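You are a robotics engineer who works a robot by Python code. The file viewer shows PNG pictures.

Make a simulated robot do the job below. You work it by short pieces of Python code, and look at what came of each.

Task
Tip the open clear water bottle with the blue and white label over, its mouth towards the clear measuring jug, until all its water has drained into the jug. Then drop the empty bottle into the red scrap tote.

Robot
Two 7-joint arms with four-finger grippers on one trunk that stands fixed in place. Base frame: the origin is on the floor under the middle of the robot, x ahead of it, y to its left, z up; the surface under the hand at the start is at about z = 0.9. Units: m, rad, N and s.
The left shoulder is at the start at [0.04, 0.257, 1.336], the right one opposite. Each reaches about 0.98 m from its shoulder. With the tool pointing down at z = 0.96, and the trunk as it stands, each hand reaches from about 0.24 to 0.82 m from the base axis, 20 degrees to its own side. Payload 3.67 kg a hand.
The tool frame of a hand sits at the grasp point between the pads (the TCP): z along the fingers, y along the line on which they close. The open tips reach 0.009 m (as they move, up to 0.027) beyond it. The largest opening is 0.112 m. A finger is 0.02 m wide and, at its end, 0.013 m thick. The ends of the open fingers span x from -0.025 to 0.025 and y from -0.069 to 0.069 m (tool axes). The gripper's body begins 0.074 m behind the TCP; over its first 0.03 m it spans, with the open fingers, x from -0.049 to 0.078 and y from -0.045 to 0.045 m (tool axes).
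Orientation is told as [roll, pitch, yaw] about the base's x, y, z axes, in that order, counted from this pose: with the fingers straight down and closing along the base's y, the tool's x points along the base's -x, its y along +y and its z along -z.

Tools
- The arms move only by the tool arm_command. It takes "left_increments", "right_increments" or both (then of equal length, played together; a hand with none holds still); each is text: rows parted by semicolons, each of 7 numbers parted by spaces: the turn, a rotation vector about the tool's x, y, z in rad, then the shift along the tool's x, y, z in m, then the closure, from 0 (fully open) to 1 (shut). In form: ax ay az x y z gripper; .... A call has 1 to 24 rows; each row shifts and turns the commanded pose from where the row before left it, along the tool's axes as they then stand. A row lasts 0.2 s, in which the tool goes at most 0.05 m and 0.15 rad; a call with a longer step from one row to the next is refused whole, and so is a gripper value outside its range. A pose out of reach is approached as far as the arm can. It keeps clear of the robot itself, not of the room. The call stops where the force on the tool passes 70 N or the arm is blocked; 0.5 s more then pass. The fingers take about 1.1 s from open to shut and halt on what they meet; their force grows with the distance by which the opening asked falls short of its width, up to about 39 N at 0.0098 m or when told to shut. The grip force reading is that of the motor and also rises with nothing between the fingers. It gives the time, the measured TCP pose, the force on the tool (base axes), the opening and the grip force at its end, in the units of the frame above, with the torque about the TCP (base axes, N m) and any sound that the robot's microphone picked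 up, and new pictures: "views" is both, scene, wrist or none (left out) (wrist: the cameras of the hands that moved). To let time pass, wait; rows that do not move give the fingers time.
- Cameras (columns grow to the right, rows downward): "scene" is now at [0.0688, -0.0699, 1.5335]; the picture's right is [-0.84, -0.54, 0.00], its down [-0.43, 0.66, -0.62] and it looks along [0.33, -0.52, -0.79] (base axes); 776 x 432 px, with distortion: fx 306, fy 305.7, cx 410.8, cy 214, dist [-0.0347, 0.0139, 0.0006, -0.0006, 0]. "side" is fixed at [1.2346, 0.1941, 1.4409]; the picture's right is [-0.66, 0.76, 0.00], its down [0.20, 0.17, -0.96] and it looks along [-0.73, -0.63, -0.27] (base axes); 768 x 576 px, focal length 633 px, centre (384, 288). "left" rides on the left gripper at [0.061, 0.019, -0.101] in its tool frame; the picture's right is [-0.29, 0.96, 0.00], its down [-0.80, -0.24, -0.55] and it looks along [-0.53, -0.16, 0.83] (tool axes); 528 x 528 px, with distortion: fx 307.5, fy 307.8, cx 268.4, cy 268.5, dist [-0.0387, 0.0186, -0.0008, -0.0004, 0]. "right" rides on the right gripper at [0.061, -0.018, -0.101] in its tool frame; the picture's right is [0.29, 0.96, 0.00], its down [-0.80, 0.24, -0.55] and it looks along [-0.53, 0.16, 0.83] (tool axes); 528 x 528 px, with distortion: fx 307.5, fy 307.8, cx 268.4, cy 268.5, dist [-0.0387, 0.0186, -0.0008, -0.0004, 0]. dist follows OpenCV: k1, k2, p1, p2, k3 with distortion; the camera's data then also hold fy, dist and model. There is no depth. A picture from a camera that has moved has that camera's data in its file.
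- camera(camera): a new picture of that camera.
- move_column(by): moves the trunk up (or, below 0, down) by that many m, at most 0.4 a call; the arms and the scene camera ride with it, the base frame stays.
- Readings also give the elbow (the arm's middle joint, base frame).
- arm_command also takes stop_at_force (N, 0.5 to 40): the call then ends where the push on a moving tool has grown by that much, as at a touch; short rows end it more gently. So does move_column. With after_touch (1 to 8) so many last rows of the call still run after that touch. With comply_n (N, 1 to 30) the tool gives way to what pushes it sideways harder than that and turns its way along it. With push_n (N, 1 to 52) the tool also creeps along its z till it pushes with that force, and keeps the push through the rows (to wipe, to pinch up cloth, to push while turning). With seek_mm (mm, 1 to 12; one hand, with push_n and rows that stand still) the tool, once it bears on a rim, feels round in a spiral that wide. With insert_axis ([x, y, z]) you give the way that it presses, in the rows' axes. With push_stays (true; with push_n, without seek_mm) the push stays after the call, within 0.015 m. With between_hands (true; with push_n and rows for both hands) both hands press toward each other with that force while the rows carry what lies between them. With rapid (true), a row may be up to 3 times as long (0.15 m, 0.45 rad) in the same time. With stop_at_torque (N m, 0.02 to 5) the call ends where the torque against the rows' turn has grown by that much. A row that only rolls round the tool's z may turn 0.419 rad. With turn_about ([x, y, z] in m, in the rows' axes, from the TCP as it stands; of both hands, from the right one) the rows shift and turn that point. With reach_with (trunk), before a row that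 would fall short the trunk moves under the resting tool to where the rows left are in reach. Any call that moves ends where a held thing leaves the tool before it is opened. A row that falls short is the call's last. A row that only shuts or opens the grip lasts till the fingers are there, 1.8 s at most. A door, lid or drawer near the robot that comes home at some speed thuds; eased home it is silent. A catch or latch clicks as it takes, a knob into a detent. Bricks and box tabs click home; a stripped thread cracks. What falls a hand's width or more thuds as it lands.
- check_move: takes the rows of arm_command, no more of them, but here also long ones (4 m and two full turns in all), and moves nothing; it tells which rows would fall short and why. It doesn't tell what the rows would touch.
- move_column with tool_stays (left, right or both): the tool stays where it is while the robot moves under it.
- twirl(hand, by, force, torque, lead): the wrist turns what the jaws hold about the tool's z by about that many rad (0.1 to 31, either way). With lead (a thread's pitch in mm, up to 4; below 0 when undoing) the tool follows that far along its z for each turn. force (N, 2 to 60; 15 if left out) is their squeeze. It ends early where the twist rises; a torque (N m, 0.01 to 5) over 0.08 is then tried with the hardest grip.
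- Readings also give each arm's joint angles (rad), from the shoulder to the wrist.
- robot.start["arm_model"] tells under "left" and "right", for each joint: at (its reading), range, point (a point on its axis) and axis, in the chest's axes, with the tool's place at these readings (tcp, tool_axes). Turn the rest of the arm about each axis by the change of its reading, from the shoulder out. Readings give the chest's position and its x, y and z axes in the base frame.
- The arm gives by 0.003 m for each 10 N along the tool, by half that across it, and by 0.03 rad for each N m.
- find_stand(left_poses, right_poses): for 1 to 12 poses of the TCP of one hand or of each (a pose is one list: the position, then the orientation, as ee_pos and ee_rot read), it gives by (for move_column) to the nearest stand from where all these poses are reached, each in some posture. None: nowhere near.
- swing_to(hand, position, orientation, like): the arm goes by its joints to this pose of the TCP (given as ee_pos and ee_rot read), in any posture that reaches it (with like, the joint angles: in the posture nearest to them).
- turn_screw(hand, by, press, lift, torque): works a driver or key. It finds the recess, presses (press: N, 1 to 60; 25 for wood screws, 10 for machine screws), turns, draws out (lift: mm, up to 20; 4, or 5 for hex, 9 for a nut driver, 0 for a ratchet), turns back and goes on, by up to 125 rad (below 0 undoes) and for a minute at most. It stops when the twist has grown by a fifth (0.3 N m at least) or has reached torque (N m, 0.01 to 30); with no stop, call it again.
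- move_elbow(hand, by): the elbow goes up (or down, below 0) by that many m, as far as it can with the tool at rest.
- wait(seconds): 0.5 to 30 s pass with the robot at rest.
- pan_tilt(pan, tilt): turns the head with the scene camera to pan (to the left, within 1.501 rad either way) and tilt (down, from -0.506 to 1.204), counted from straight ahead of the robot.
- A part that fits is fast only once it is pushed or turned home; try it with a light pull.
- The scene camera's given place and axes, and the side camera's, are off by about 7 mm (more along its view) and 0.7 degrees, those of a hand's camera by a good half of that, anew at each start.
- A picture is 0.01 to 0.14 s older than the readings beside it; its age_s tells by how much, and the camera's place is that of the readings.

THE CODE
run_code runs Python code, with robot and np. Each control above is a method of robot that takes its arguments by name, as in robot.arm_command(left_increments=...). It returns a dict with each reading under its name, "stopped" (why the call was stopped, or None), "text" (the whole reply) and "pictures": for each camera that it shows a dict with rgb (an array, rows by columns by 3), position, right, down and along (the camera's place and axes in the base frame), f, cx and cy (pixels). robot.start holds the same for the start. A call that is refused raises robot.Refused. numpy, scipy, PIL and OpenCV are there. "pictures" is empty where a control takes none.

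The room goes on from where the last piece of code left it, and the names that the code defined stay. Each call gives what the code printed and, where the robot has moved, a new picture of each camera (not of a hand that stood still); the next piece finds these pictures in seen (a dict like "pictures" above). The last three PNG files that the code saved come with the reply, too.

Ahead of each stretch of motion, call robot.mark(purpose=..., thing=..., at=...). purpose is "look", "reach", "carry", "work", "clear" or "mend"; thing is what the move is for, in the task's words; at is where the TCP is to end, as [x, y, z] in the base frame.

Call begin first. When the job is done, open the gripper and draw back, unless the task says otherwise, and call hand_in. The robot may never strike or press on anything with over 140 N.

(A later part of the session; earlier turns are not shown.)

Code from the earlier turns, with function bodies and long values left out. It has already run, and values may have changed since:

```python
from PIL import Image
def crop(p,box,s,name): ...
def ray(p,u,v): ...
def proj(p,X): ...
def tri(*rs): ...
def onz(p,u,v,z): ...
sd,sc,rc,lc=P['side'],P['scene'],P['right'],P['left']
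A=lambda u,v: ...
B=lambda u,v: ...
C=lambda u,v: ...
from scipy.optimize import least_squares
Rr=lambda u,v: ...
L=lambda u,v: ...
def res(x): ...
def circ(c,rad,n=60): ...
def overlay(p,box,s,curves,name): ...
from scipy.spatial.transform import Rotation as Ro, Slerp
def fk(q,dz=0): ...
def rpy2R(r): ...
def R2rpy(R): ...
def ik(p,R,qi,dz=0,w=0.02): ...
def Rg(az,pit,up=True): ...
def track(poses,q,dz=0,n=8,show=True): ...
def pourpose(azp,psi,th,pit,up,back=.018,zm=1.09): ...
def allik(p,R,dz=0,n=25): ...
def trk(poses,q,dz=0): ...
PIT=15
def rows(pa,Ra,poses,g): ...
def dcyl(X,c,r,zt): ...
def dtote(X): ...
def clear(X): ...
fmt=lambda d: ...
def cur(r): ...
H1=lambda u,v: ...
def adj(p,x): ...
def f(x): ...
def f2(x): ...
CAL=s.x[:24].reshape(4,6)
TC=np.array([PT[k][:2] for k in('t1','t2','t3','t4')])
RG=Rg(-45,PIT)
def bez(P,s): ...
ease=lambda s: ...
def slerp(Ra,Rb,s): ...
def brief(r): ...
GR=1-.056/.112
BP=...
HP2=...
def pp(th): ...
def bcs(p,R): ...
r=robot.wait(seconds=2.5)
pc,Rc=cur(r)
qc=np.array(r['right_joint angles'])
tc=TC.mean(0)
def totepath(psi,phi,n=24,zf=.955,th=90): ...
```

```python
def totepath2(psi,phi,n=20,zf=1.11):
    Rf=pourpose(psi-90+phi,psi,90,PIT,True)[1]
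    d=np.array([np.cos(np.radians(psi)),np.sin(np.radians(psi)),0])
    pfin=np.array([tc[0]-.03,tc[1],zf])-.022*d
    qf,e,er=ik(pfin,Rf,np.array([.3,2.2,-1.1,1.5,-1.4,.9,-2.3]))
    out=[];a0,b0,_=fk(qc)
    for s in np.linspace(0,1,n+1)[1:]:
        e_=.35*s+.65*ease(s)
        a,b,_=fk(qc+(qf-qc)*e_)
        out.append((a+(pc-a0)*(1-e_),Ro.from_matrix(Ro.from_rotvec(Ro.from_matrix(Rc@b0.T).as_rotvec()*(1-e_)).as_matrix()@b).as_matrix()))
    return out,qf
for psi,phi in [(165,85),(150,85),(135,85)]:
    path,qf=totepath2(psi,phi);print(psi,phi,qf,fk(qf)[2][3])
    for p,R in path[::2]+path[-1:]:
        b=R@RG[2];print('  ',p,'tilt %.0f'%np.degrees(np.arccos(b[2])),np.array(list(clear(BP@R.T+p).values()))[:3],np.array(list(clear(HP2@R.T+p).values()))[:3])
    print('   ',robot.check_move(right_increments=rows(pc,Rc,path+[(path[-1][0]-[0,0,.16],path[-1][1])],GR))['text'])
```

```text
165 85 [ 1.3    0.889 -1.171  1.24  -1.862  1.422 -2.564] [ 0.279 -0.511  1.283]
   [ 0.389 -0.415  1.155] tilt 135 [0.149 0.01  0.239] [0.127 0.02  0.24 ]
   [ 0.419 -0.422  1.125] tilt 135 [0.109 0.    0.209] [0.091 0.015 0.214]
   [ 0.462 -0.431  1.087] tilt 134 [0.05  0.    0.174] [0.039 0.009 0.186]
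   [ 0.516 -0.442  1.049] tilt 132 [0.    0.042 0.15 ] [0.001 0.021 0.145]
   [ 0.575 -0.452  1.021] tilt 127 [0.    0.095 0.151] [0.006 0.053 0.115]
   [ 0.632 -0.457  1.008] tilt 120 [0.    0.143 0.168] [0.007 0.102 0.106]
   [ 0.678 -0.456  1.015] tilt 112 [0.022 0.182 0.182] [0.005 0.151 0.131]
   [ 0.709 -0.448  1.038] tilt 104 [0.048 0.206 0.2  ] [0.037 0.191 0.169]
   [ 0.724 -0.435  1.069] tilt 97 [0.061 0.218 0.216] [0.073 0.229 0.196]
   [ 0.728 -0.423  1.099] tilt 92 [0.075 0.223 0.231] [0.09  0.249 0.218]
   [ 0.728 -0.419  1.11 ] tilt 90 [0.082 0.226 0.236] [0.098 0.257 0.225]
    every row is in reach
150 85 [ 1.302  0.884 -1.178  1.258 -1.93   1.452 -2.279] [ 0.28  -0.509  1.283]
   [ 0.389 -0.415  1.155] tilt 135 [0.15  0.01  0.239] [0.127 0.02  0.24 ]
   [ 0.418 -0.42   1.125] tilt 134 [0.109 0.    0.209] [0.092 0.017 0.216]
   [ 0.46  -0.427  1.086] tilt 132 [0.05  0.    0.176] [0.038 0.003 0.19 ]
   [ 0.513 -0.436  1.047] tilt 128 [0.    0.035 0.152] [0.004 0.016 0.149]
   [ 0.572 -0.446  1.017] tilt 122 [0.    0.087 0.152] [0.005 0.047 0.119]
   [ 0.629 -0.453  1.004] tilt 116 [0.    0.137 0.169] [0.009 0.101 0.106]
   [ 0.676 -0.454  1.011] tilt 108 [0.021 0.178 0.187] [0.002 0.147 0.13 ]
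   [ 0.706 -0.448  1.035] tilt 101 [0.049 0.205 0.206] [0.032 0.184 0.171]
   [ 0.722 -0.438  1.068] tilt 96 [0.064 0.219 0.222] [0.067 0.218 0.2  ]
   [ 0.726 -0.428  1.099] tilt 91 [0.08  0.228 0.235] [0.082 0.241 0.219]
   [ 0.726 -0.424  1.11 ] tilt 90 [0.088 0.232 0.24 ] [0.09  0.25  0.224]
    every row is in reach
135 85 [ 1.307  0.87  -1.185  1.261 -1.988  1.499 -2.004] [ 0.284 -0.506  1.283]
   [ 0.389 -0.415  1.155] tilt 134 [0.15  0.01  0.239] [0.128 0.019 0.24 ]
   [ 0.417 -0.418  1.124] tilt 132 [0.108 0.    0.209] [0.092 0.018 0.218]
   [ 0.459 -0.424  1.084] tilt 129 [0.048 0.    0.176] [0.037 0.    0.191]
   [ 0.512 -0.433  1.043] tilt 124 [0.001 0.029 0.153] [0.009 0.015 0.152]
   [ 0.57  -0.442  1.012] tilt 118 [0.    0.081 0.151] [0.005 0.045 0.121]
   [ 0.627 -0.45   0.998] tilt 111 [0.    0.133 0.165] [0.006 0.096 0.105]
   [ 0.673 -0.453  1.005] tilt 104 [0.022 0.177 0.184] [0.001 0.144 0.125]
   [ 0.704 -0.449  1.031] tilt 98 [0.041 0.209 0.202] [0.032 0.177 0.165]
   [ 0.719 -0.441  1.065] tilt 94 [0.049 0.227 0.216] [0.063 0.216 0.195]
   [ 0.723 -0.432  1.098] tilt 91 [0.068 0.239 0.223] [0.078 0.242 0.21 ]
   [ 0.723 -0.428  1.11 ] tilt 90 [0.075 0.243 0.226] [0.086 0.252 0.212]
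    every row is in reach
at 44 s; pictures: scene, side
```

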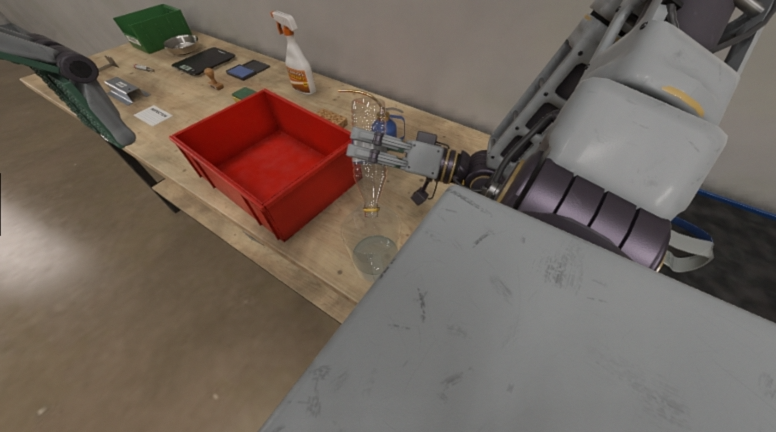

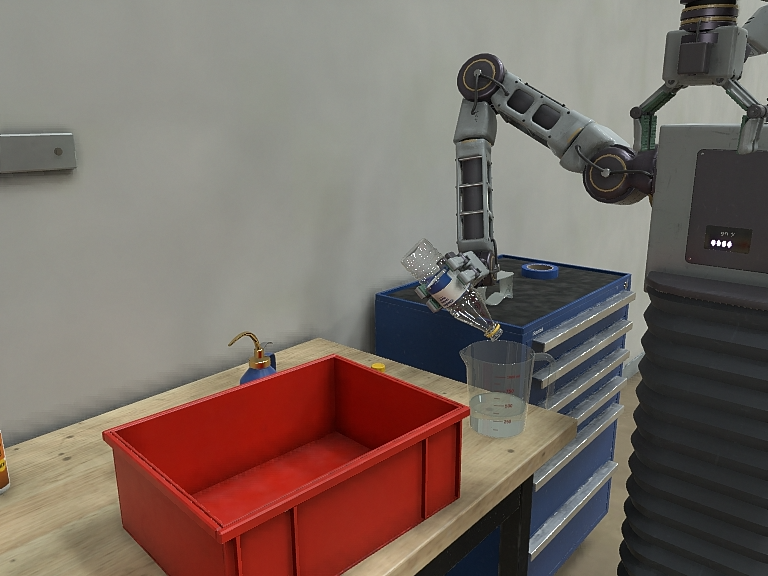

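```python
def totepath3(psi,phi,zf=1.10,N=10):
    Rf=pourpose(psi-90+phi,psi,90,PIT,True)[1]
    d=np.array([np.cos(np.radians(psi)),np.sin(np.radians(psi)),0])
    pfin=np.array([tc[0]-.025,tc[1],zf])-.022*d
    ctrl=[pc,pc+[.1,-.02,.035],pfin+[-.03,0,.10],pfin]
    ss=np.linspace(0,1,N+1)[1:];Pp=[bez(ctrl,s) for s in ss]
    qf,e,er=ik(pfin,Rf,np.array([.3,2.2,-1.1,1.5,-1.4,.9,-2.3]))
    def f(x):
        Q=x.reshape(N,7);o=[]
        for q,p in zip(Q,Pp):
            a,b,_=fk(q);o.append((a-p)*20)
        o.append(Ro.from_matrix(b@Rf.T).as_rotvec()*10)
        QQ=np.vstack([qc,Q]);o+=[np.diff(QQ,axis=0).ravel()*.5,np.diff(QQ,2,axis=0).ravel()]
        return np.concatenate(o)
    s=least_squares(f,np.array([qc+(qf-qc)*s for s in ss]).ravel(),max_nfev=15)
    Q=s.x.reshape(N,7)
    sl=Slerp(np.r_[0,ss],Ro.from_matrix([Rc]+[fk(q)[1] for q in Q[:-1]]+[Rf]))
    return (lambda s:(bez(ctrl,s),sl(min(s,1)).as_matrix())),Q
fn,Q=totepath3(160,85);print(Q)
path=[fn(.25*s+.75*ease(s)) for s in np.linspace(0,1,21)[1:]]
pa,Ra=pc,Rc
for p,R in path:
    b=R@RG[2];print(p,'tilt %.0f'%np.degrees(np.arccos(b[2])),np.array(list(clear(BP@R.T+p).values()))[:3],np.array(list(clear(HP2@R.T+p).values()))[:3],round(np.linalg.norm(p-pa),3),round(Ro.from_matrix(Ra.T@R).magnitude(),3));pa,Ra=p,R
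print(robot.check_move(right_increments=rows(pc,Rc,path+[(path[-1][0]-[0,0,.155],path[-1][1])],GR))['text'])
```

```text
[[ 0.331  2.14  -1.261  2.387 -1.658 -1.034 -2.508]
 [ 0.506  2.084 -1.26   2.339 -1.664 -0.799 -2.502]
 [ 0.672  1.998 -1.256  2.276 -1.667 -0.548 -2.495]
 [ 0.827  1.887 -1.255  2.197 -1.668 -0.284 -2.489]
 [ 0.969  1.758 -1.26   2.1   -1.668 -0.012 -2.482]
 [ 1.099  1.614 -1.274  1.982 -1.669  0.265 -2.475]
 [ 1.215  1.458 -1.298  1.84  -1.675  0.541 -2.469]
 [ 1.317  1.289 -1.333  1.67  -1.687  0.812 -2.462]
 [ 1.4    1.105 -1.383  1.466 -1.71   1.071 -2.455]
 [ 1.459  0.906 -1.452  1.231 -1.744  1.317 -2.449]]
[ 0.386 -0.415  1.167] tilt 135 [0.158 0.021 0.248] [0.136 0.022 0.246] 0.006 0.016
[ 0.395 -0.416  1.17 ] tilt 136 [0.152 0.023 0.245] [0.13  0.025 0.241] 0.01 0.025
[ 0.408 -0.418  1.173] tilt 137 [0.143 0.024 0.242] [0.122 0.03  0.236] 0.013 0.033
[ 0.424 -0.42   1.177] tilt 138 [0.131 0.027 0.238] [0.113 0.037 0.229] 0.017 0.036
[ 0.444 -0.421  1.18 ] tilt 139 [0.118 0.03  0.234] [0.103 0.047 0.223] 0.021 0.04
[ 0.468 -0.423  1.183] tilt 139 [0.104 0.042 0.23 ] [0.094 0.058 0.216] 0.024 0.045
[ 0.494 -0.424  1.186] tilt 139 [0.091 0.058 0.226] [0.09  0.069 0.209] 0.027 0.05
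[ 0.523 -0.424  1.186] tilt 138 [0.079 0.078 0.223] [0.09  0.085 0.203] 0.029 0.063
[ 0.553 -0.425  1.186] tilt 136 [0.062 0.1   0.22 ] [0.096 0.1   0.198] 0.03 0.072
[ 0.583 -0.424  1.183] tilt 133 [0.048 0.122 0.22 ] [0.085 0.117 0.197] 0.03 0.082
[ 0.612 -0.424  1.179] tilt 129 [0.041 0.143 0.221] [0.081 0.137 0.196] 0.029 0.101
[ 0.639 -0.423  1.173] tilt 125 [0.043 0.162 0.222] [0.083 0.158 0.198] 0.028 0.109
[ 0.663 -0.423  1.165] tilt 120 [0.05  0.18  0.225] [0.086 0.177 0.201] 0.025 0.115
[ 0.683 -0.422  1.155] tilt 114 [0.058 0.194 0.227] [0.094 0.196 0.205] 0.023 0.127
[ 0.7   -0.421  1.145] tilt 109 [0.066 0.206 0.23 ] [0.104 0.213 0.21 ] 0.02 0.124
[ 0.712 -0.421  1.134] tilt 104 [0.072 0.215 0.233] [0.109 0.226 0.215] 0.017 0.122
[ 0.721 -0.421  1.123] tilt 99 [0.077 0.221 0.235] [0.103 0.236 0.22 ] 0.014 0.113
[ 0.727 -0.42   1.113] tilt 95 [0.08  0.225 0.237] [0.097 0.244 0.223] 0.011 0.102
[ 0.731 -0.42   1.105] tilt 92 [0.081 0.228 0.238] [0.094 0.25  0.224] 0.009 0.077
[ 0.733 -0.42   1.1  ] tilt 90 [0.082 0.23  0.239] [0.091 0.253 0.225] 0.006 0.049
every row is in reach
at 44 s; pictures: scene, side
```

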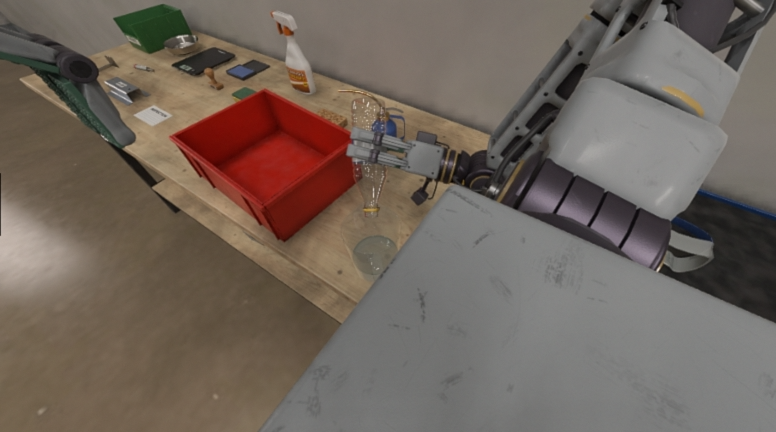

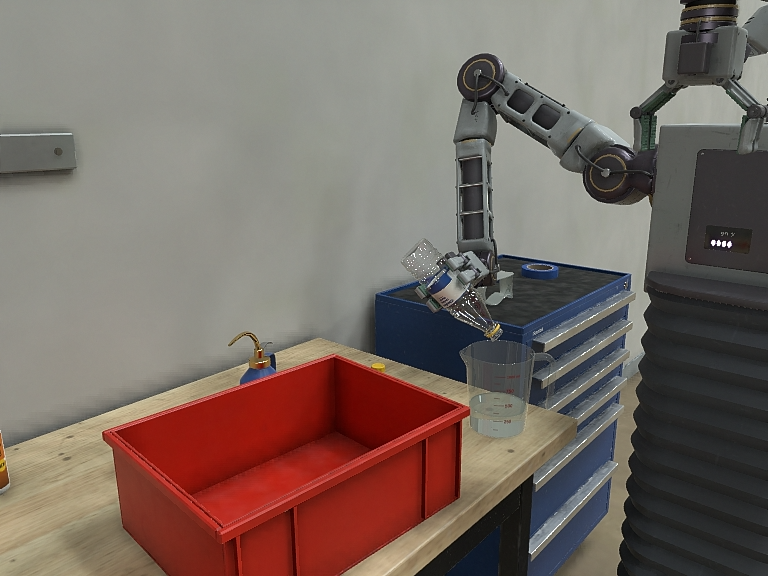

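```python
path=[]
for s in np.linspace(0,1,21)[1:]:
    u=.25*s+.75*ease(s);p,R=fn(u);path.append((p+[0,0,.015*np.sin(np.pi*u)],R))
txt=rows(pc,Rc,path,GR);ck=robot.check_move(right_increments=txt)['text'];print(ck)
if 'every row' in ck:
    robot.mark(purpose='carry',thing='empty bottle into the red scrap tote',at=[.733,-.42,.95])
    r=robot.arm_command(right_increments=txt);brief(r);print(path[-1][0],R2rpy(path[-1][1]))
```

```text
every row is in reach
None
clock: 49.8
right_ee_pos: [0.7344, -0.4206, 1.099]
right_ee_rot: [0.091, -0.263, -0.367]
right_wrist_force: [-0.6, -0.1, -0.5]
right_torque: [0.01, 0.02, 0.01]
right_grip_width: 0.0608
right_grip_force: 15.7
right_joint angles: [1.164, 0.841, -0.956, 1.251, -2.016, 1.496, -2.499]
right_elbow: [0.2812, -0.5004, 1.252]
right joints allow a turn about the tool's z of: [5.76, -0.524]
chest position: [0.0058, -0.0018, 1.336]
[ 0.733 -0.42   1.1  ] [ 0.09  -0.261 -0.372]
at 50 s; pictures: scene, right, side
```

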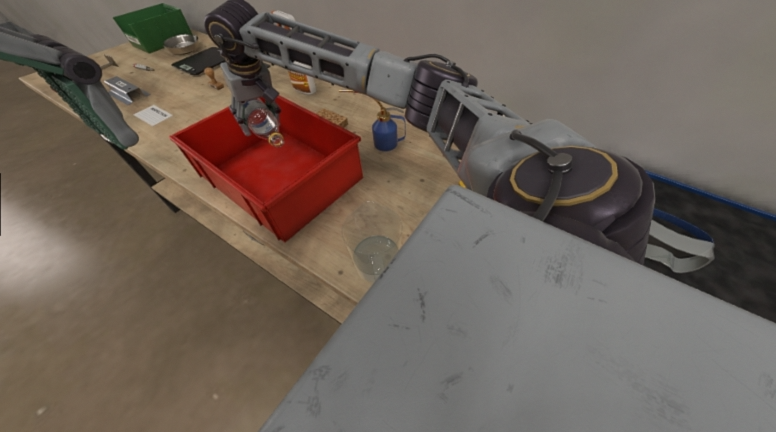

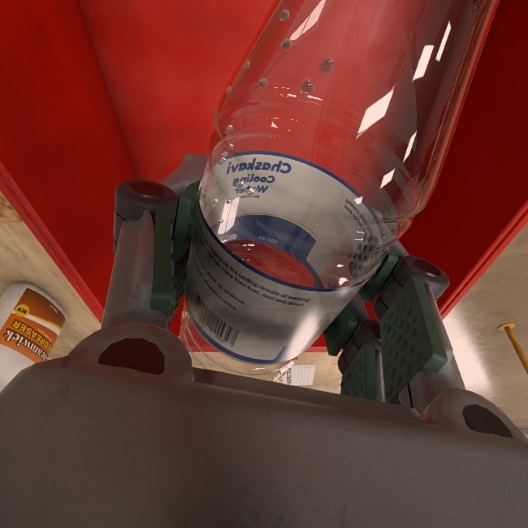

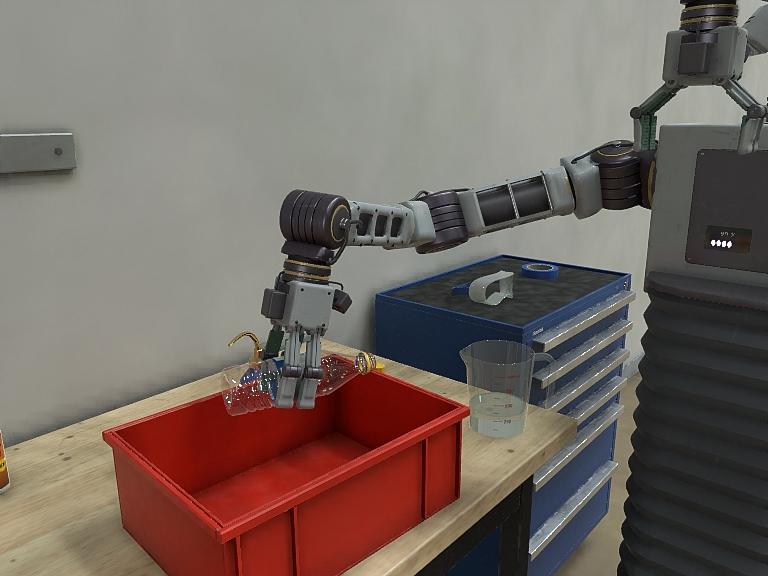

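```python
fl=tri(ray(adj(sd,CAL[0]),337,432),(np.array([*TC[0],1.043])+[.018,.018,0],np.array([0,0,1.])))[0];print('floor corner',fl)
assert fl[2]<.915
pc,Rc=cur(r);pd_=np.array([.735,-.418,.953])
r=robot.arm_command(right_increments=rows(pc,Rc,[(pc+(pd_-pc)*ease(s),Rc) for s in np.linspace(0,1,9)[1:]],GR));brief(r)
if r['stopped'] is None and abs(r['right_wrist_force'][2])<3:
    up=np.array([.705,-.41,1.17])
    robot.mark(purpose='clear',thing='empty bottle in the red scrap tote',at=up.tolist())
    pc,Rc=cur(r)
    r=robot.arm_command(right_increments=rows(pc,Rc,[(pc,Rc)]+[(bez([pc,pc+[0,0,.11],up],ease(s)),Rc) for s in np.linspace(0,1,9)[1:]],0));brief(r)
```

```text
floor corner [ 0.544 -0.528  0.906]
None
clock: 51.9
right_ee_pos: [0.7355, -0.4194, 0.9563]
right_ee_rot: [0.091, -0.263, -0.367]
right_wrist_force: [0.2, 0.8, 0.3]
right_torque: [-0.01, 0.02, 0.0]
right_grip_width: 0.0608
right_grip_force: 15.5
right_joint angles: [1.007, 0.784, -1.025, 1.134, -2.058, 1.246, -2.519]
right_elbow: [0.2753, -0.4854, 1.2041]
right joints allow a turn about the tool's z of: [5.76, -0.524]
chest position: [0.0056, -0.0018, 1.336]
None
clock: 54.6
right_ee_pos: [0.7036, -0.4077, 1.1669]
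right_ee_rot: [0.093, -0.262, -0.367]
right_wrist_force: [-0.3, -0.1, 0.7]
right_torque: [-0.03, -0.01, 0.02]
right_grip_width: 0.1117
right_grip_force: 0.0
right_joint angles: [1.216, 0.909, -0.927, 1.405, -1.965, 1.621, -2.426]
right_elbow: [0.2709, -0.5168, 1.2716]
right joints allow a turn about the tool's z of: [5.76, -0.524]
chest position: [0.0054, -0.0018, 1.3357]
at 55 s; pictures: scene, right, side
```

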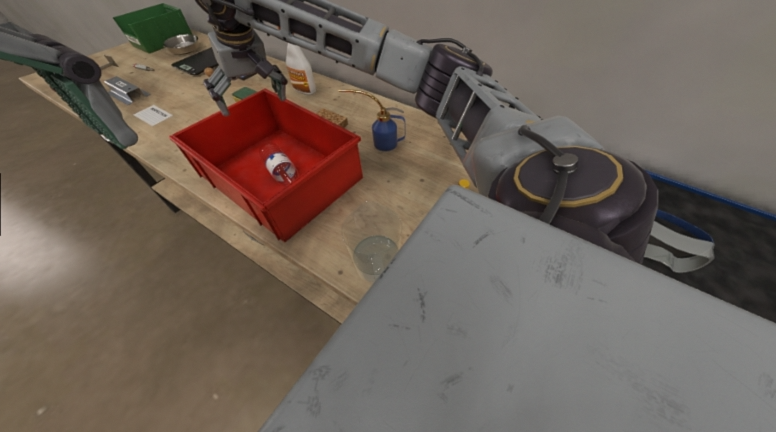

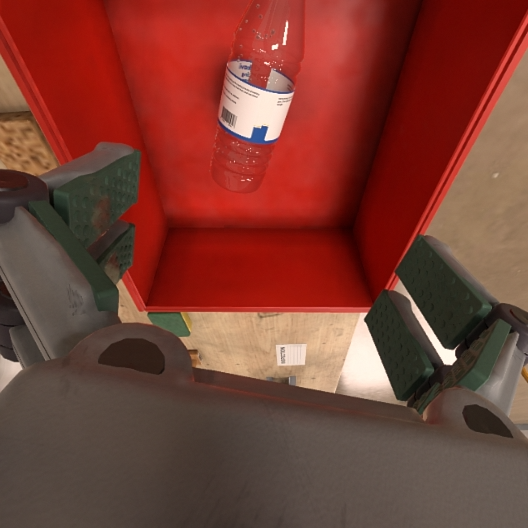

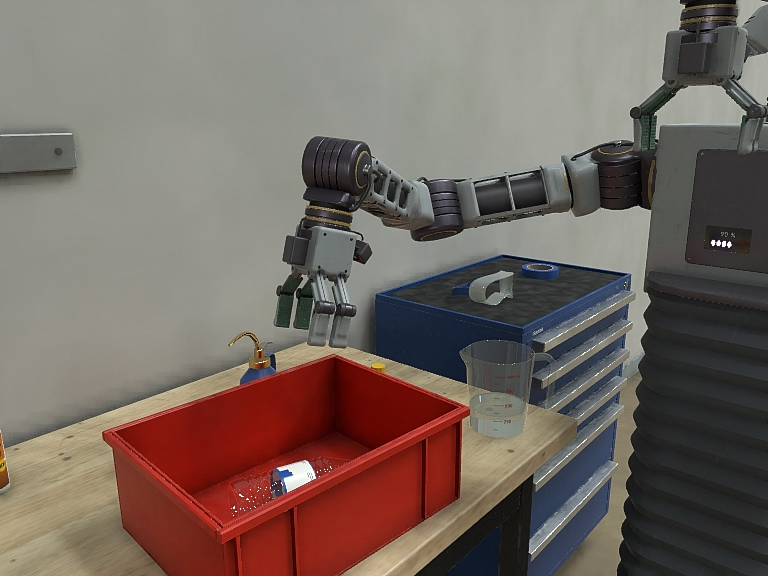

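```python
a=robot.camera(camera='side')['pictures']['side'];b=robot.camera(camera='scene')['pictures']['scene']
Image.fromarray(np.vstack([sd['rgb'][270:540,90:600],a['rgb'][270:540,90:600]])).resize((1020,1080),Image.BICUBIC).save('a.png')
Image.fromarray(np.vstack([sc['rgb'][80:300,160:500],b['rgb'][80:300,160:500]])).resize((850,1100),Image.BICUBIC).save('b.png')
```

```text
at 55 s; pictures: a.png, b.png
```

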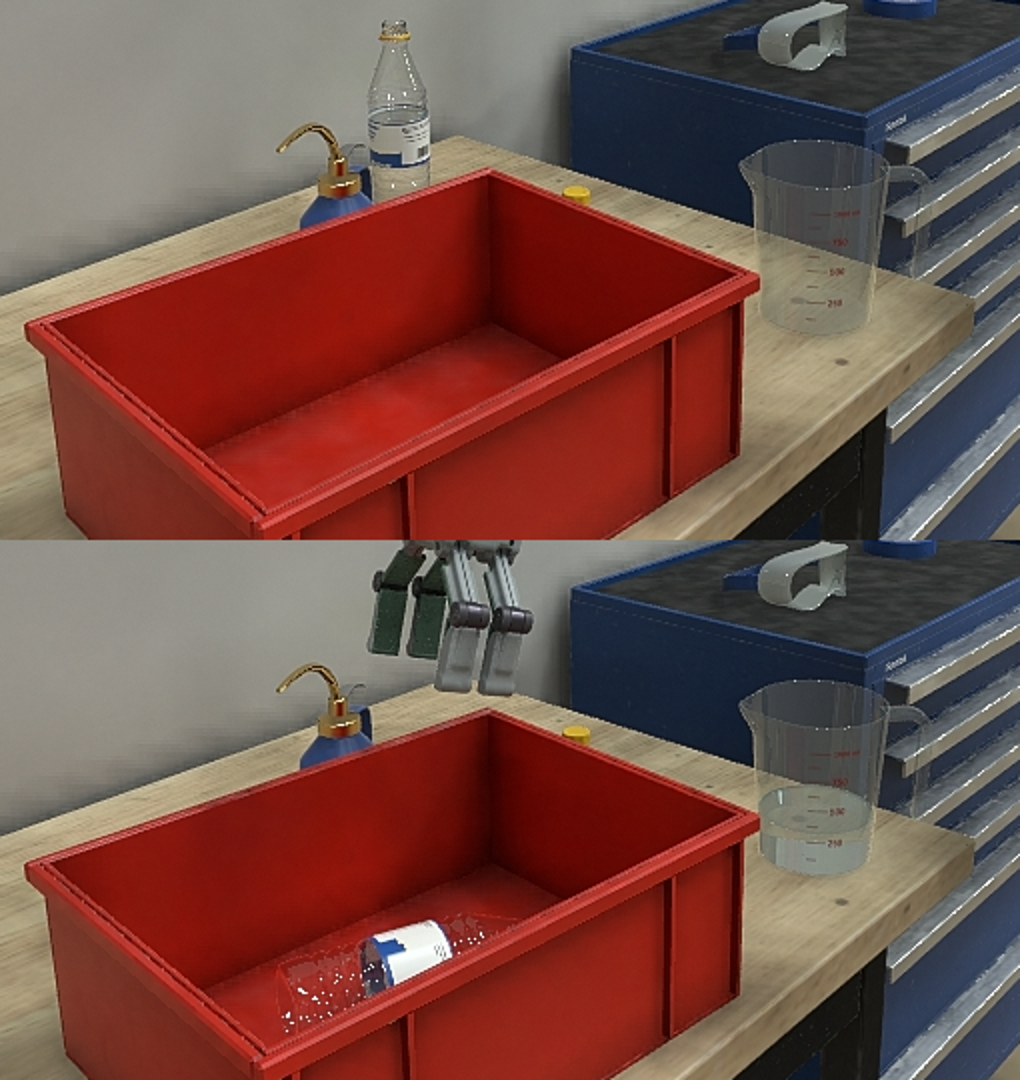

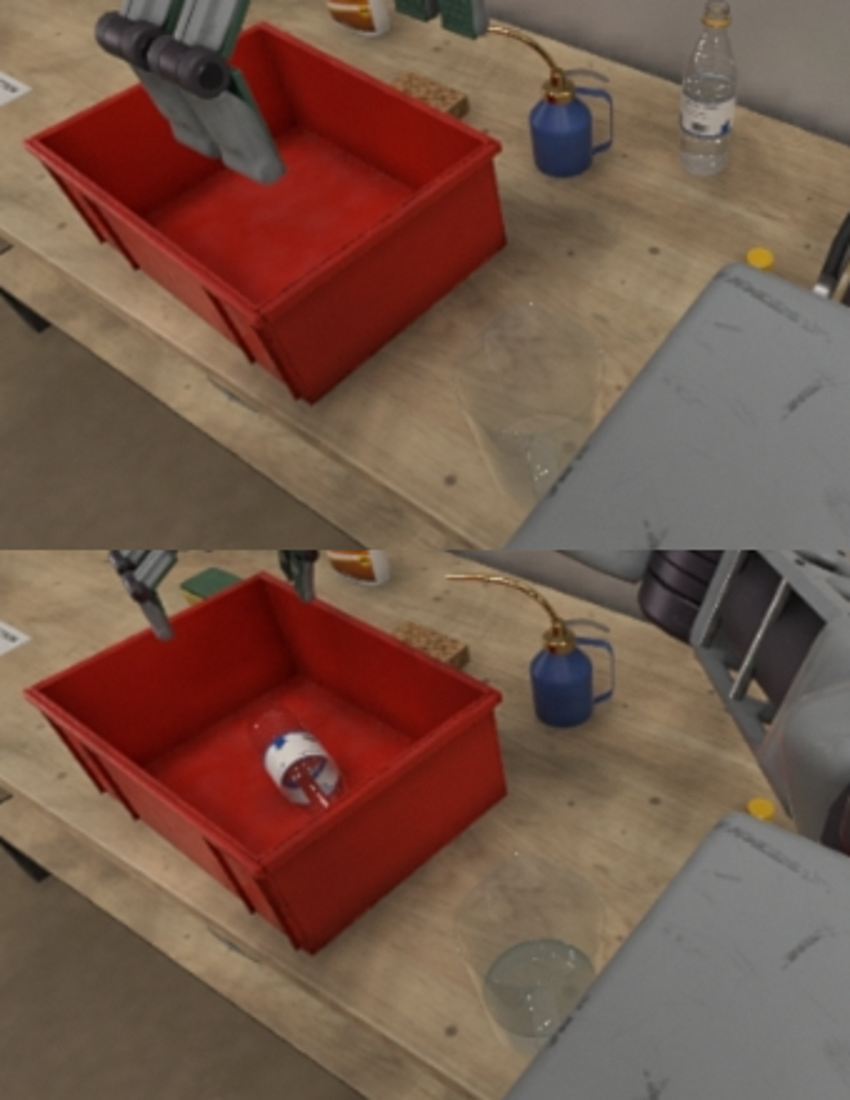

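Request:
hand_in()

```text
Handed in.
```

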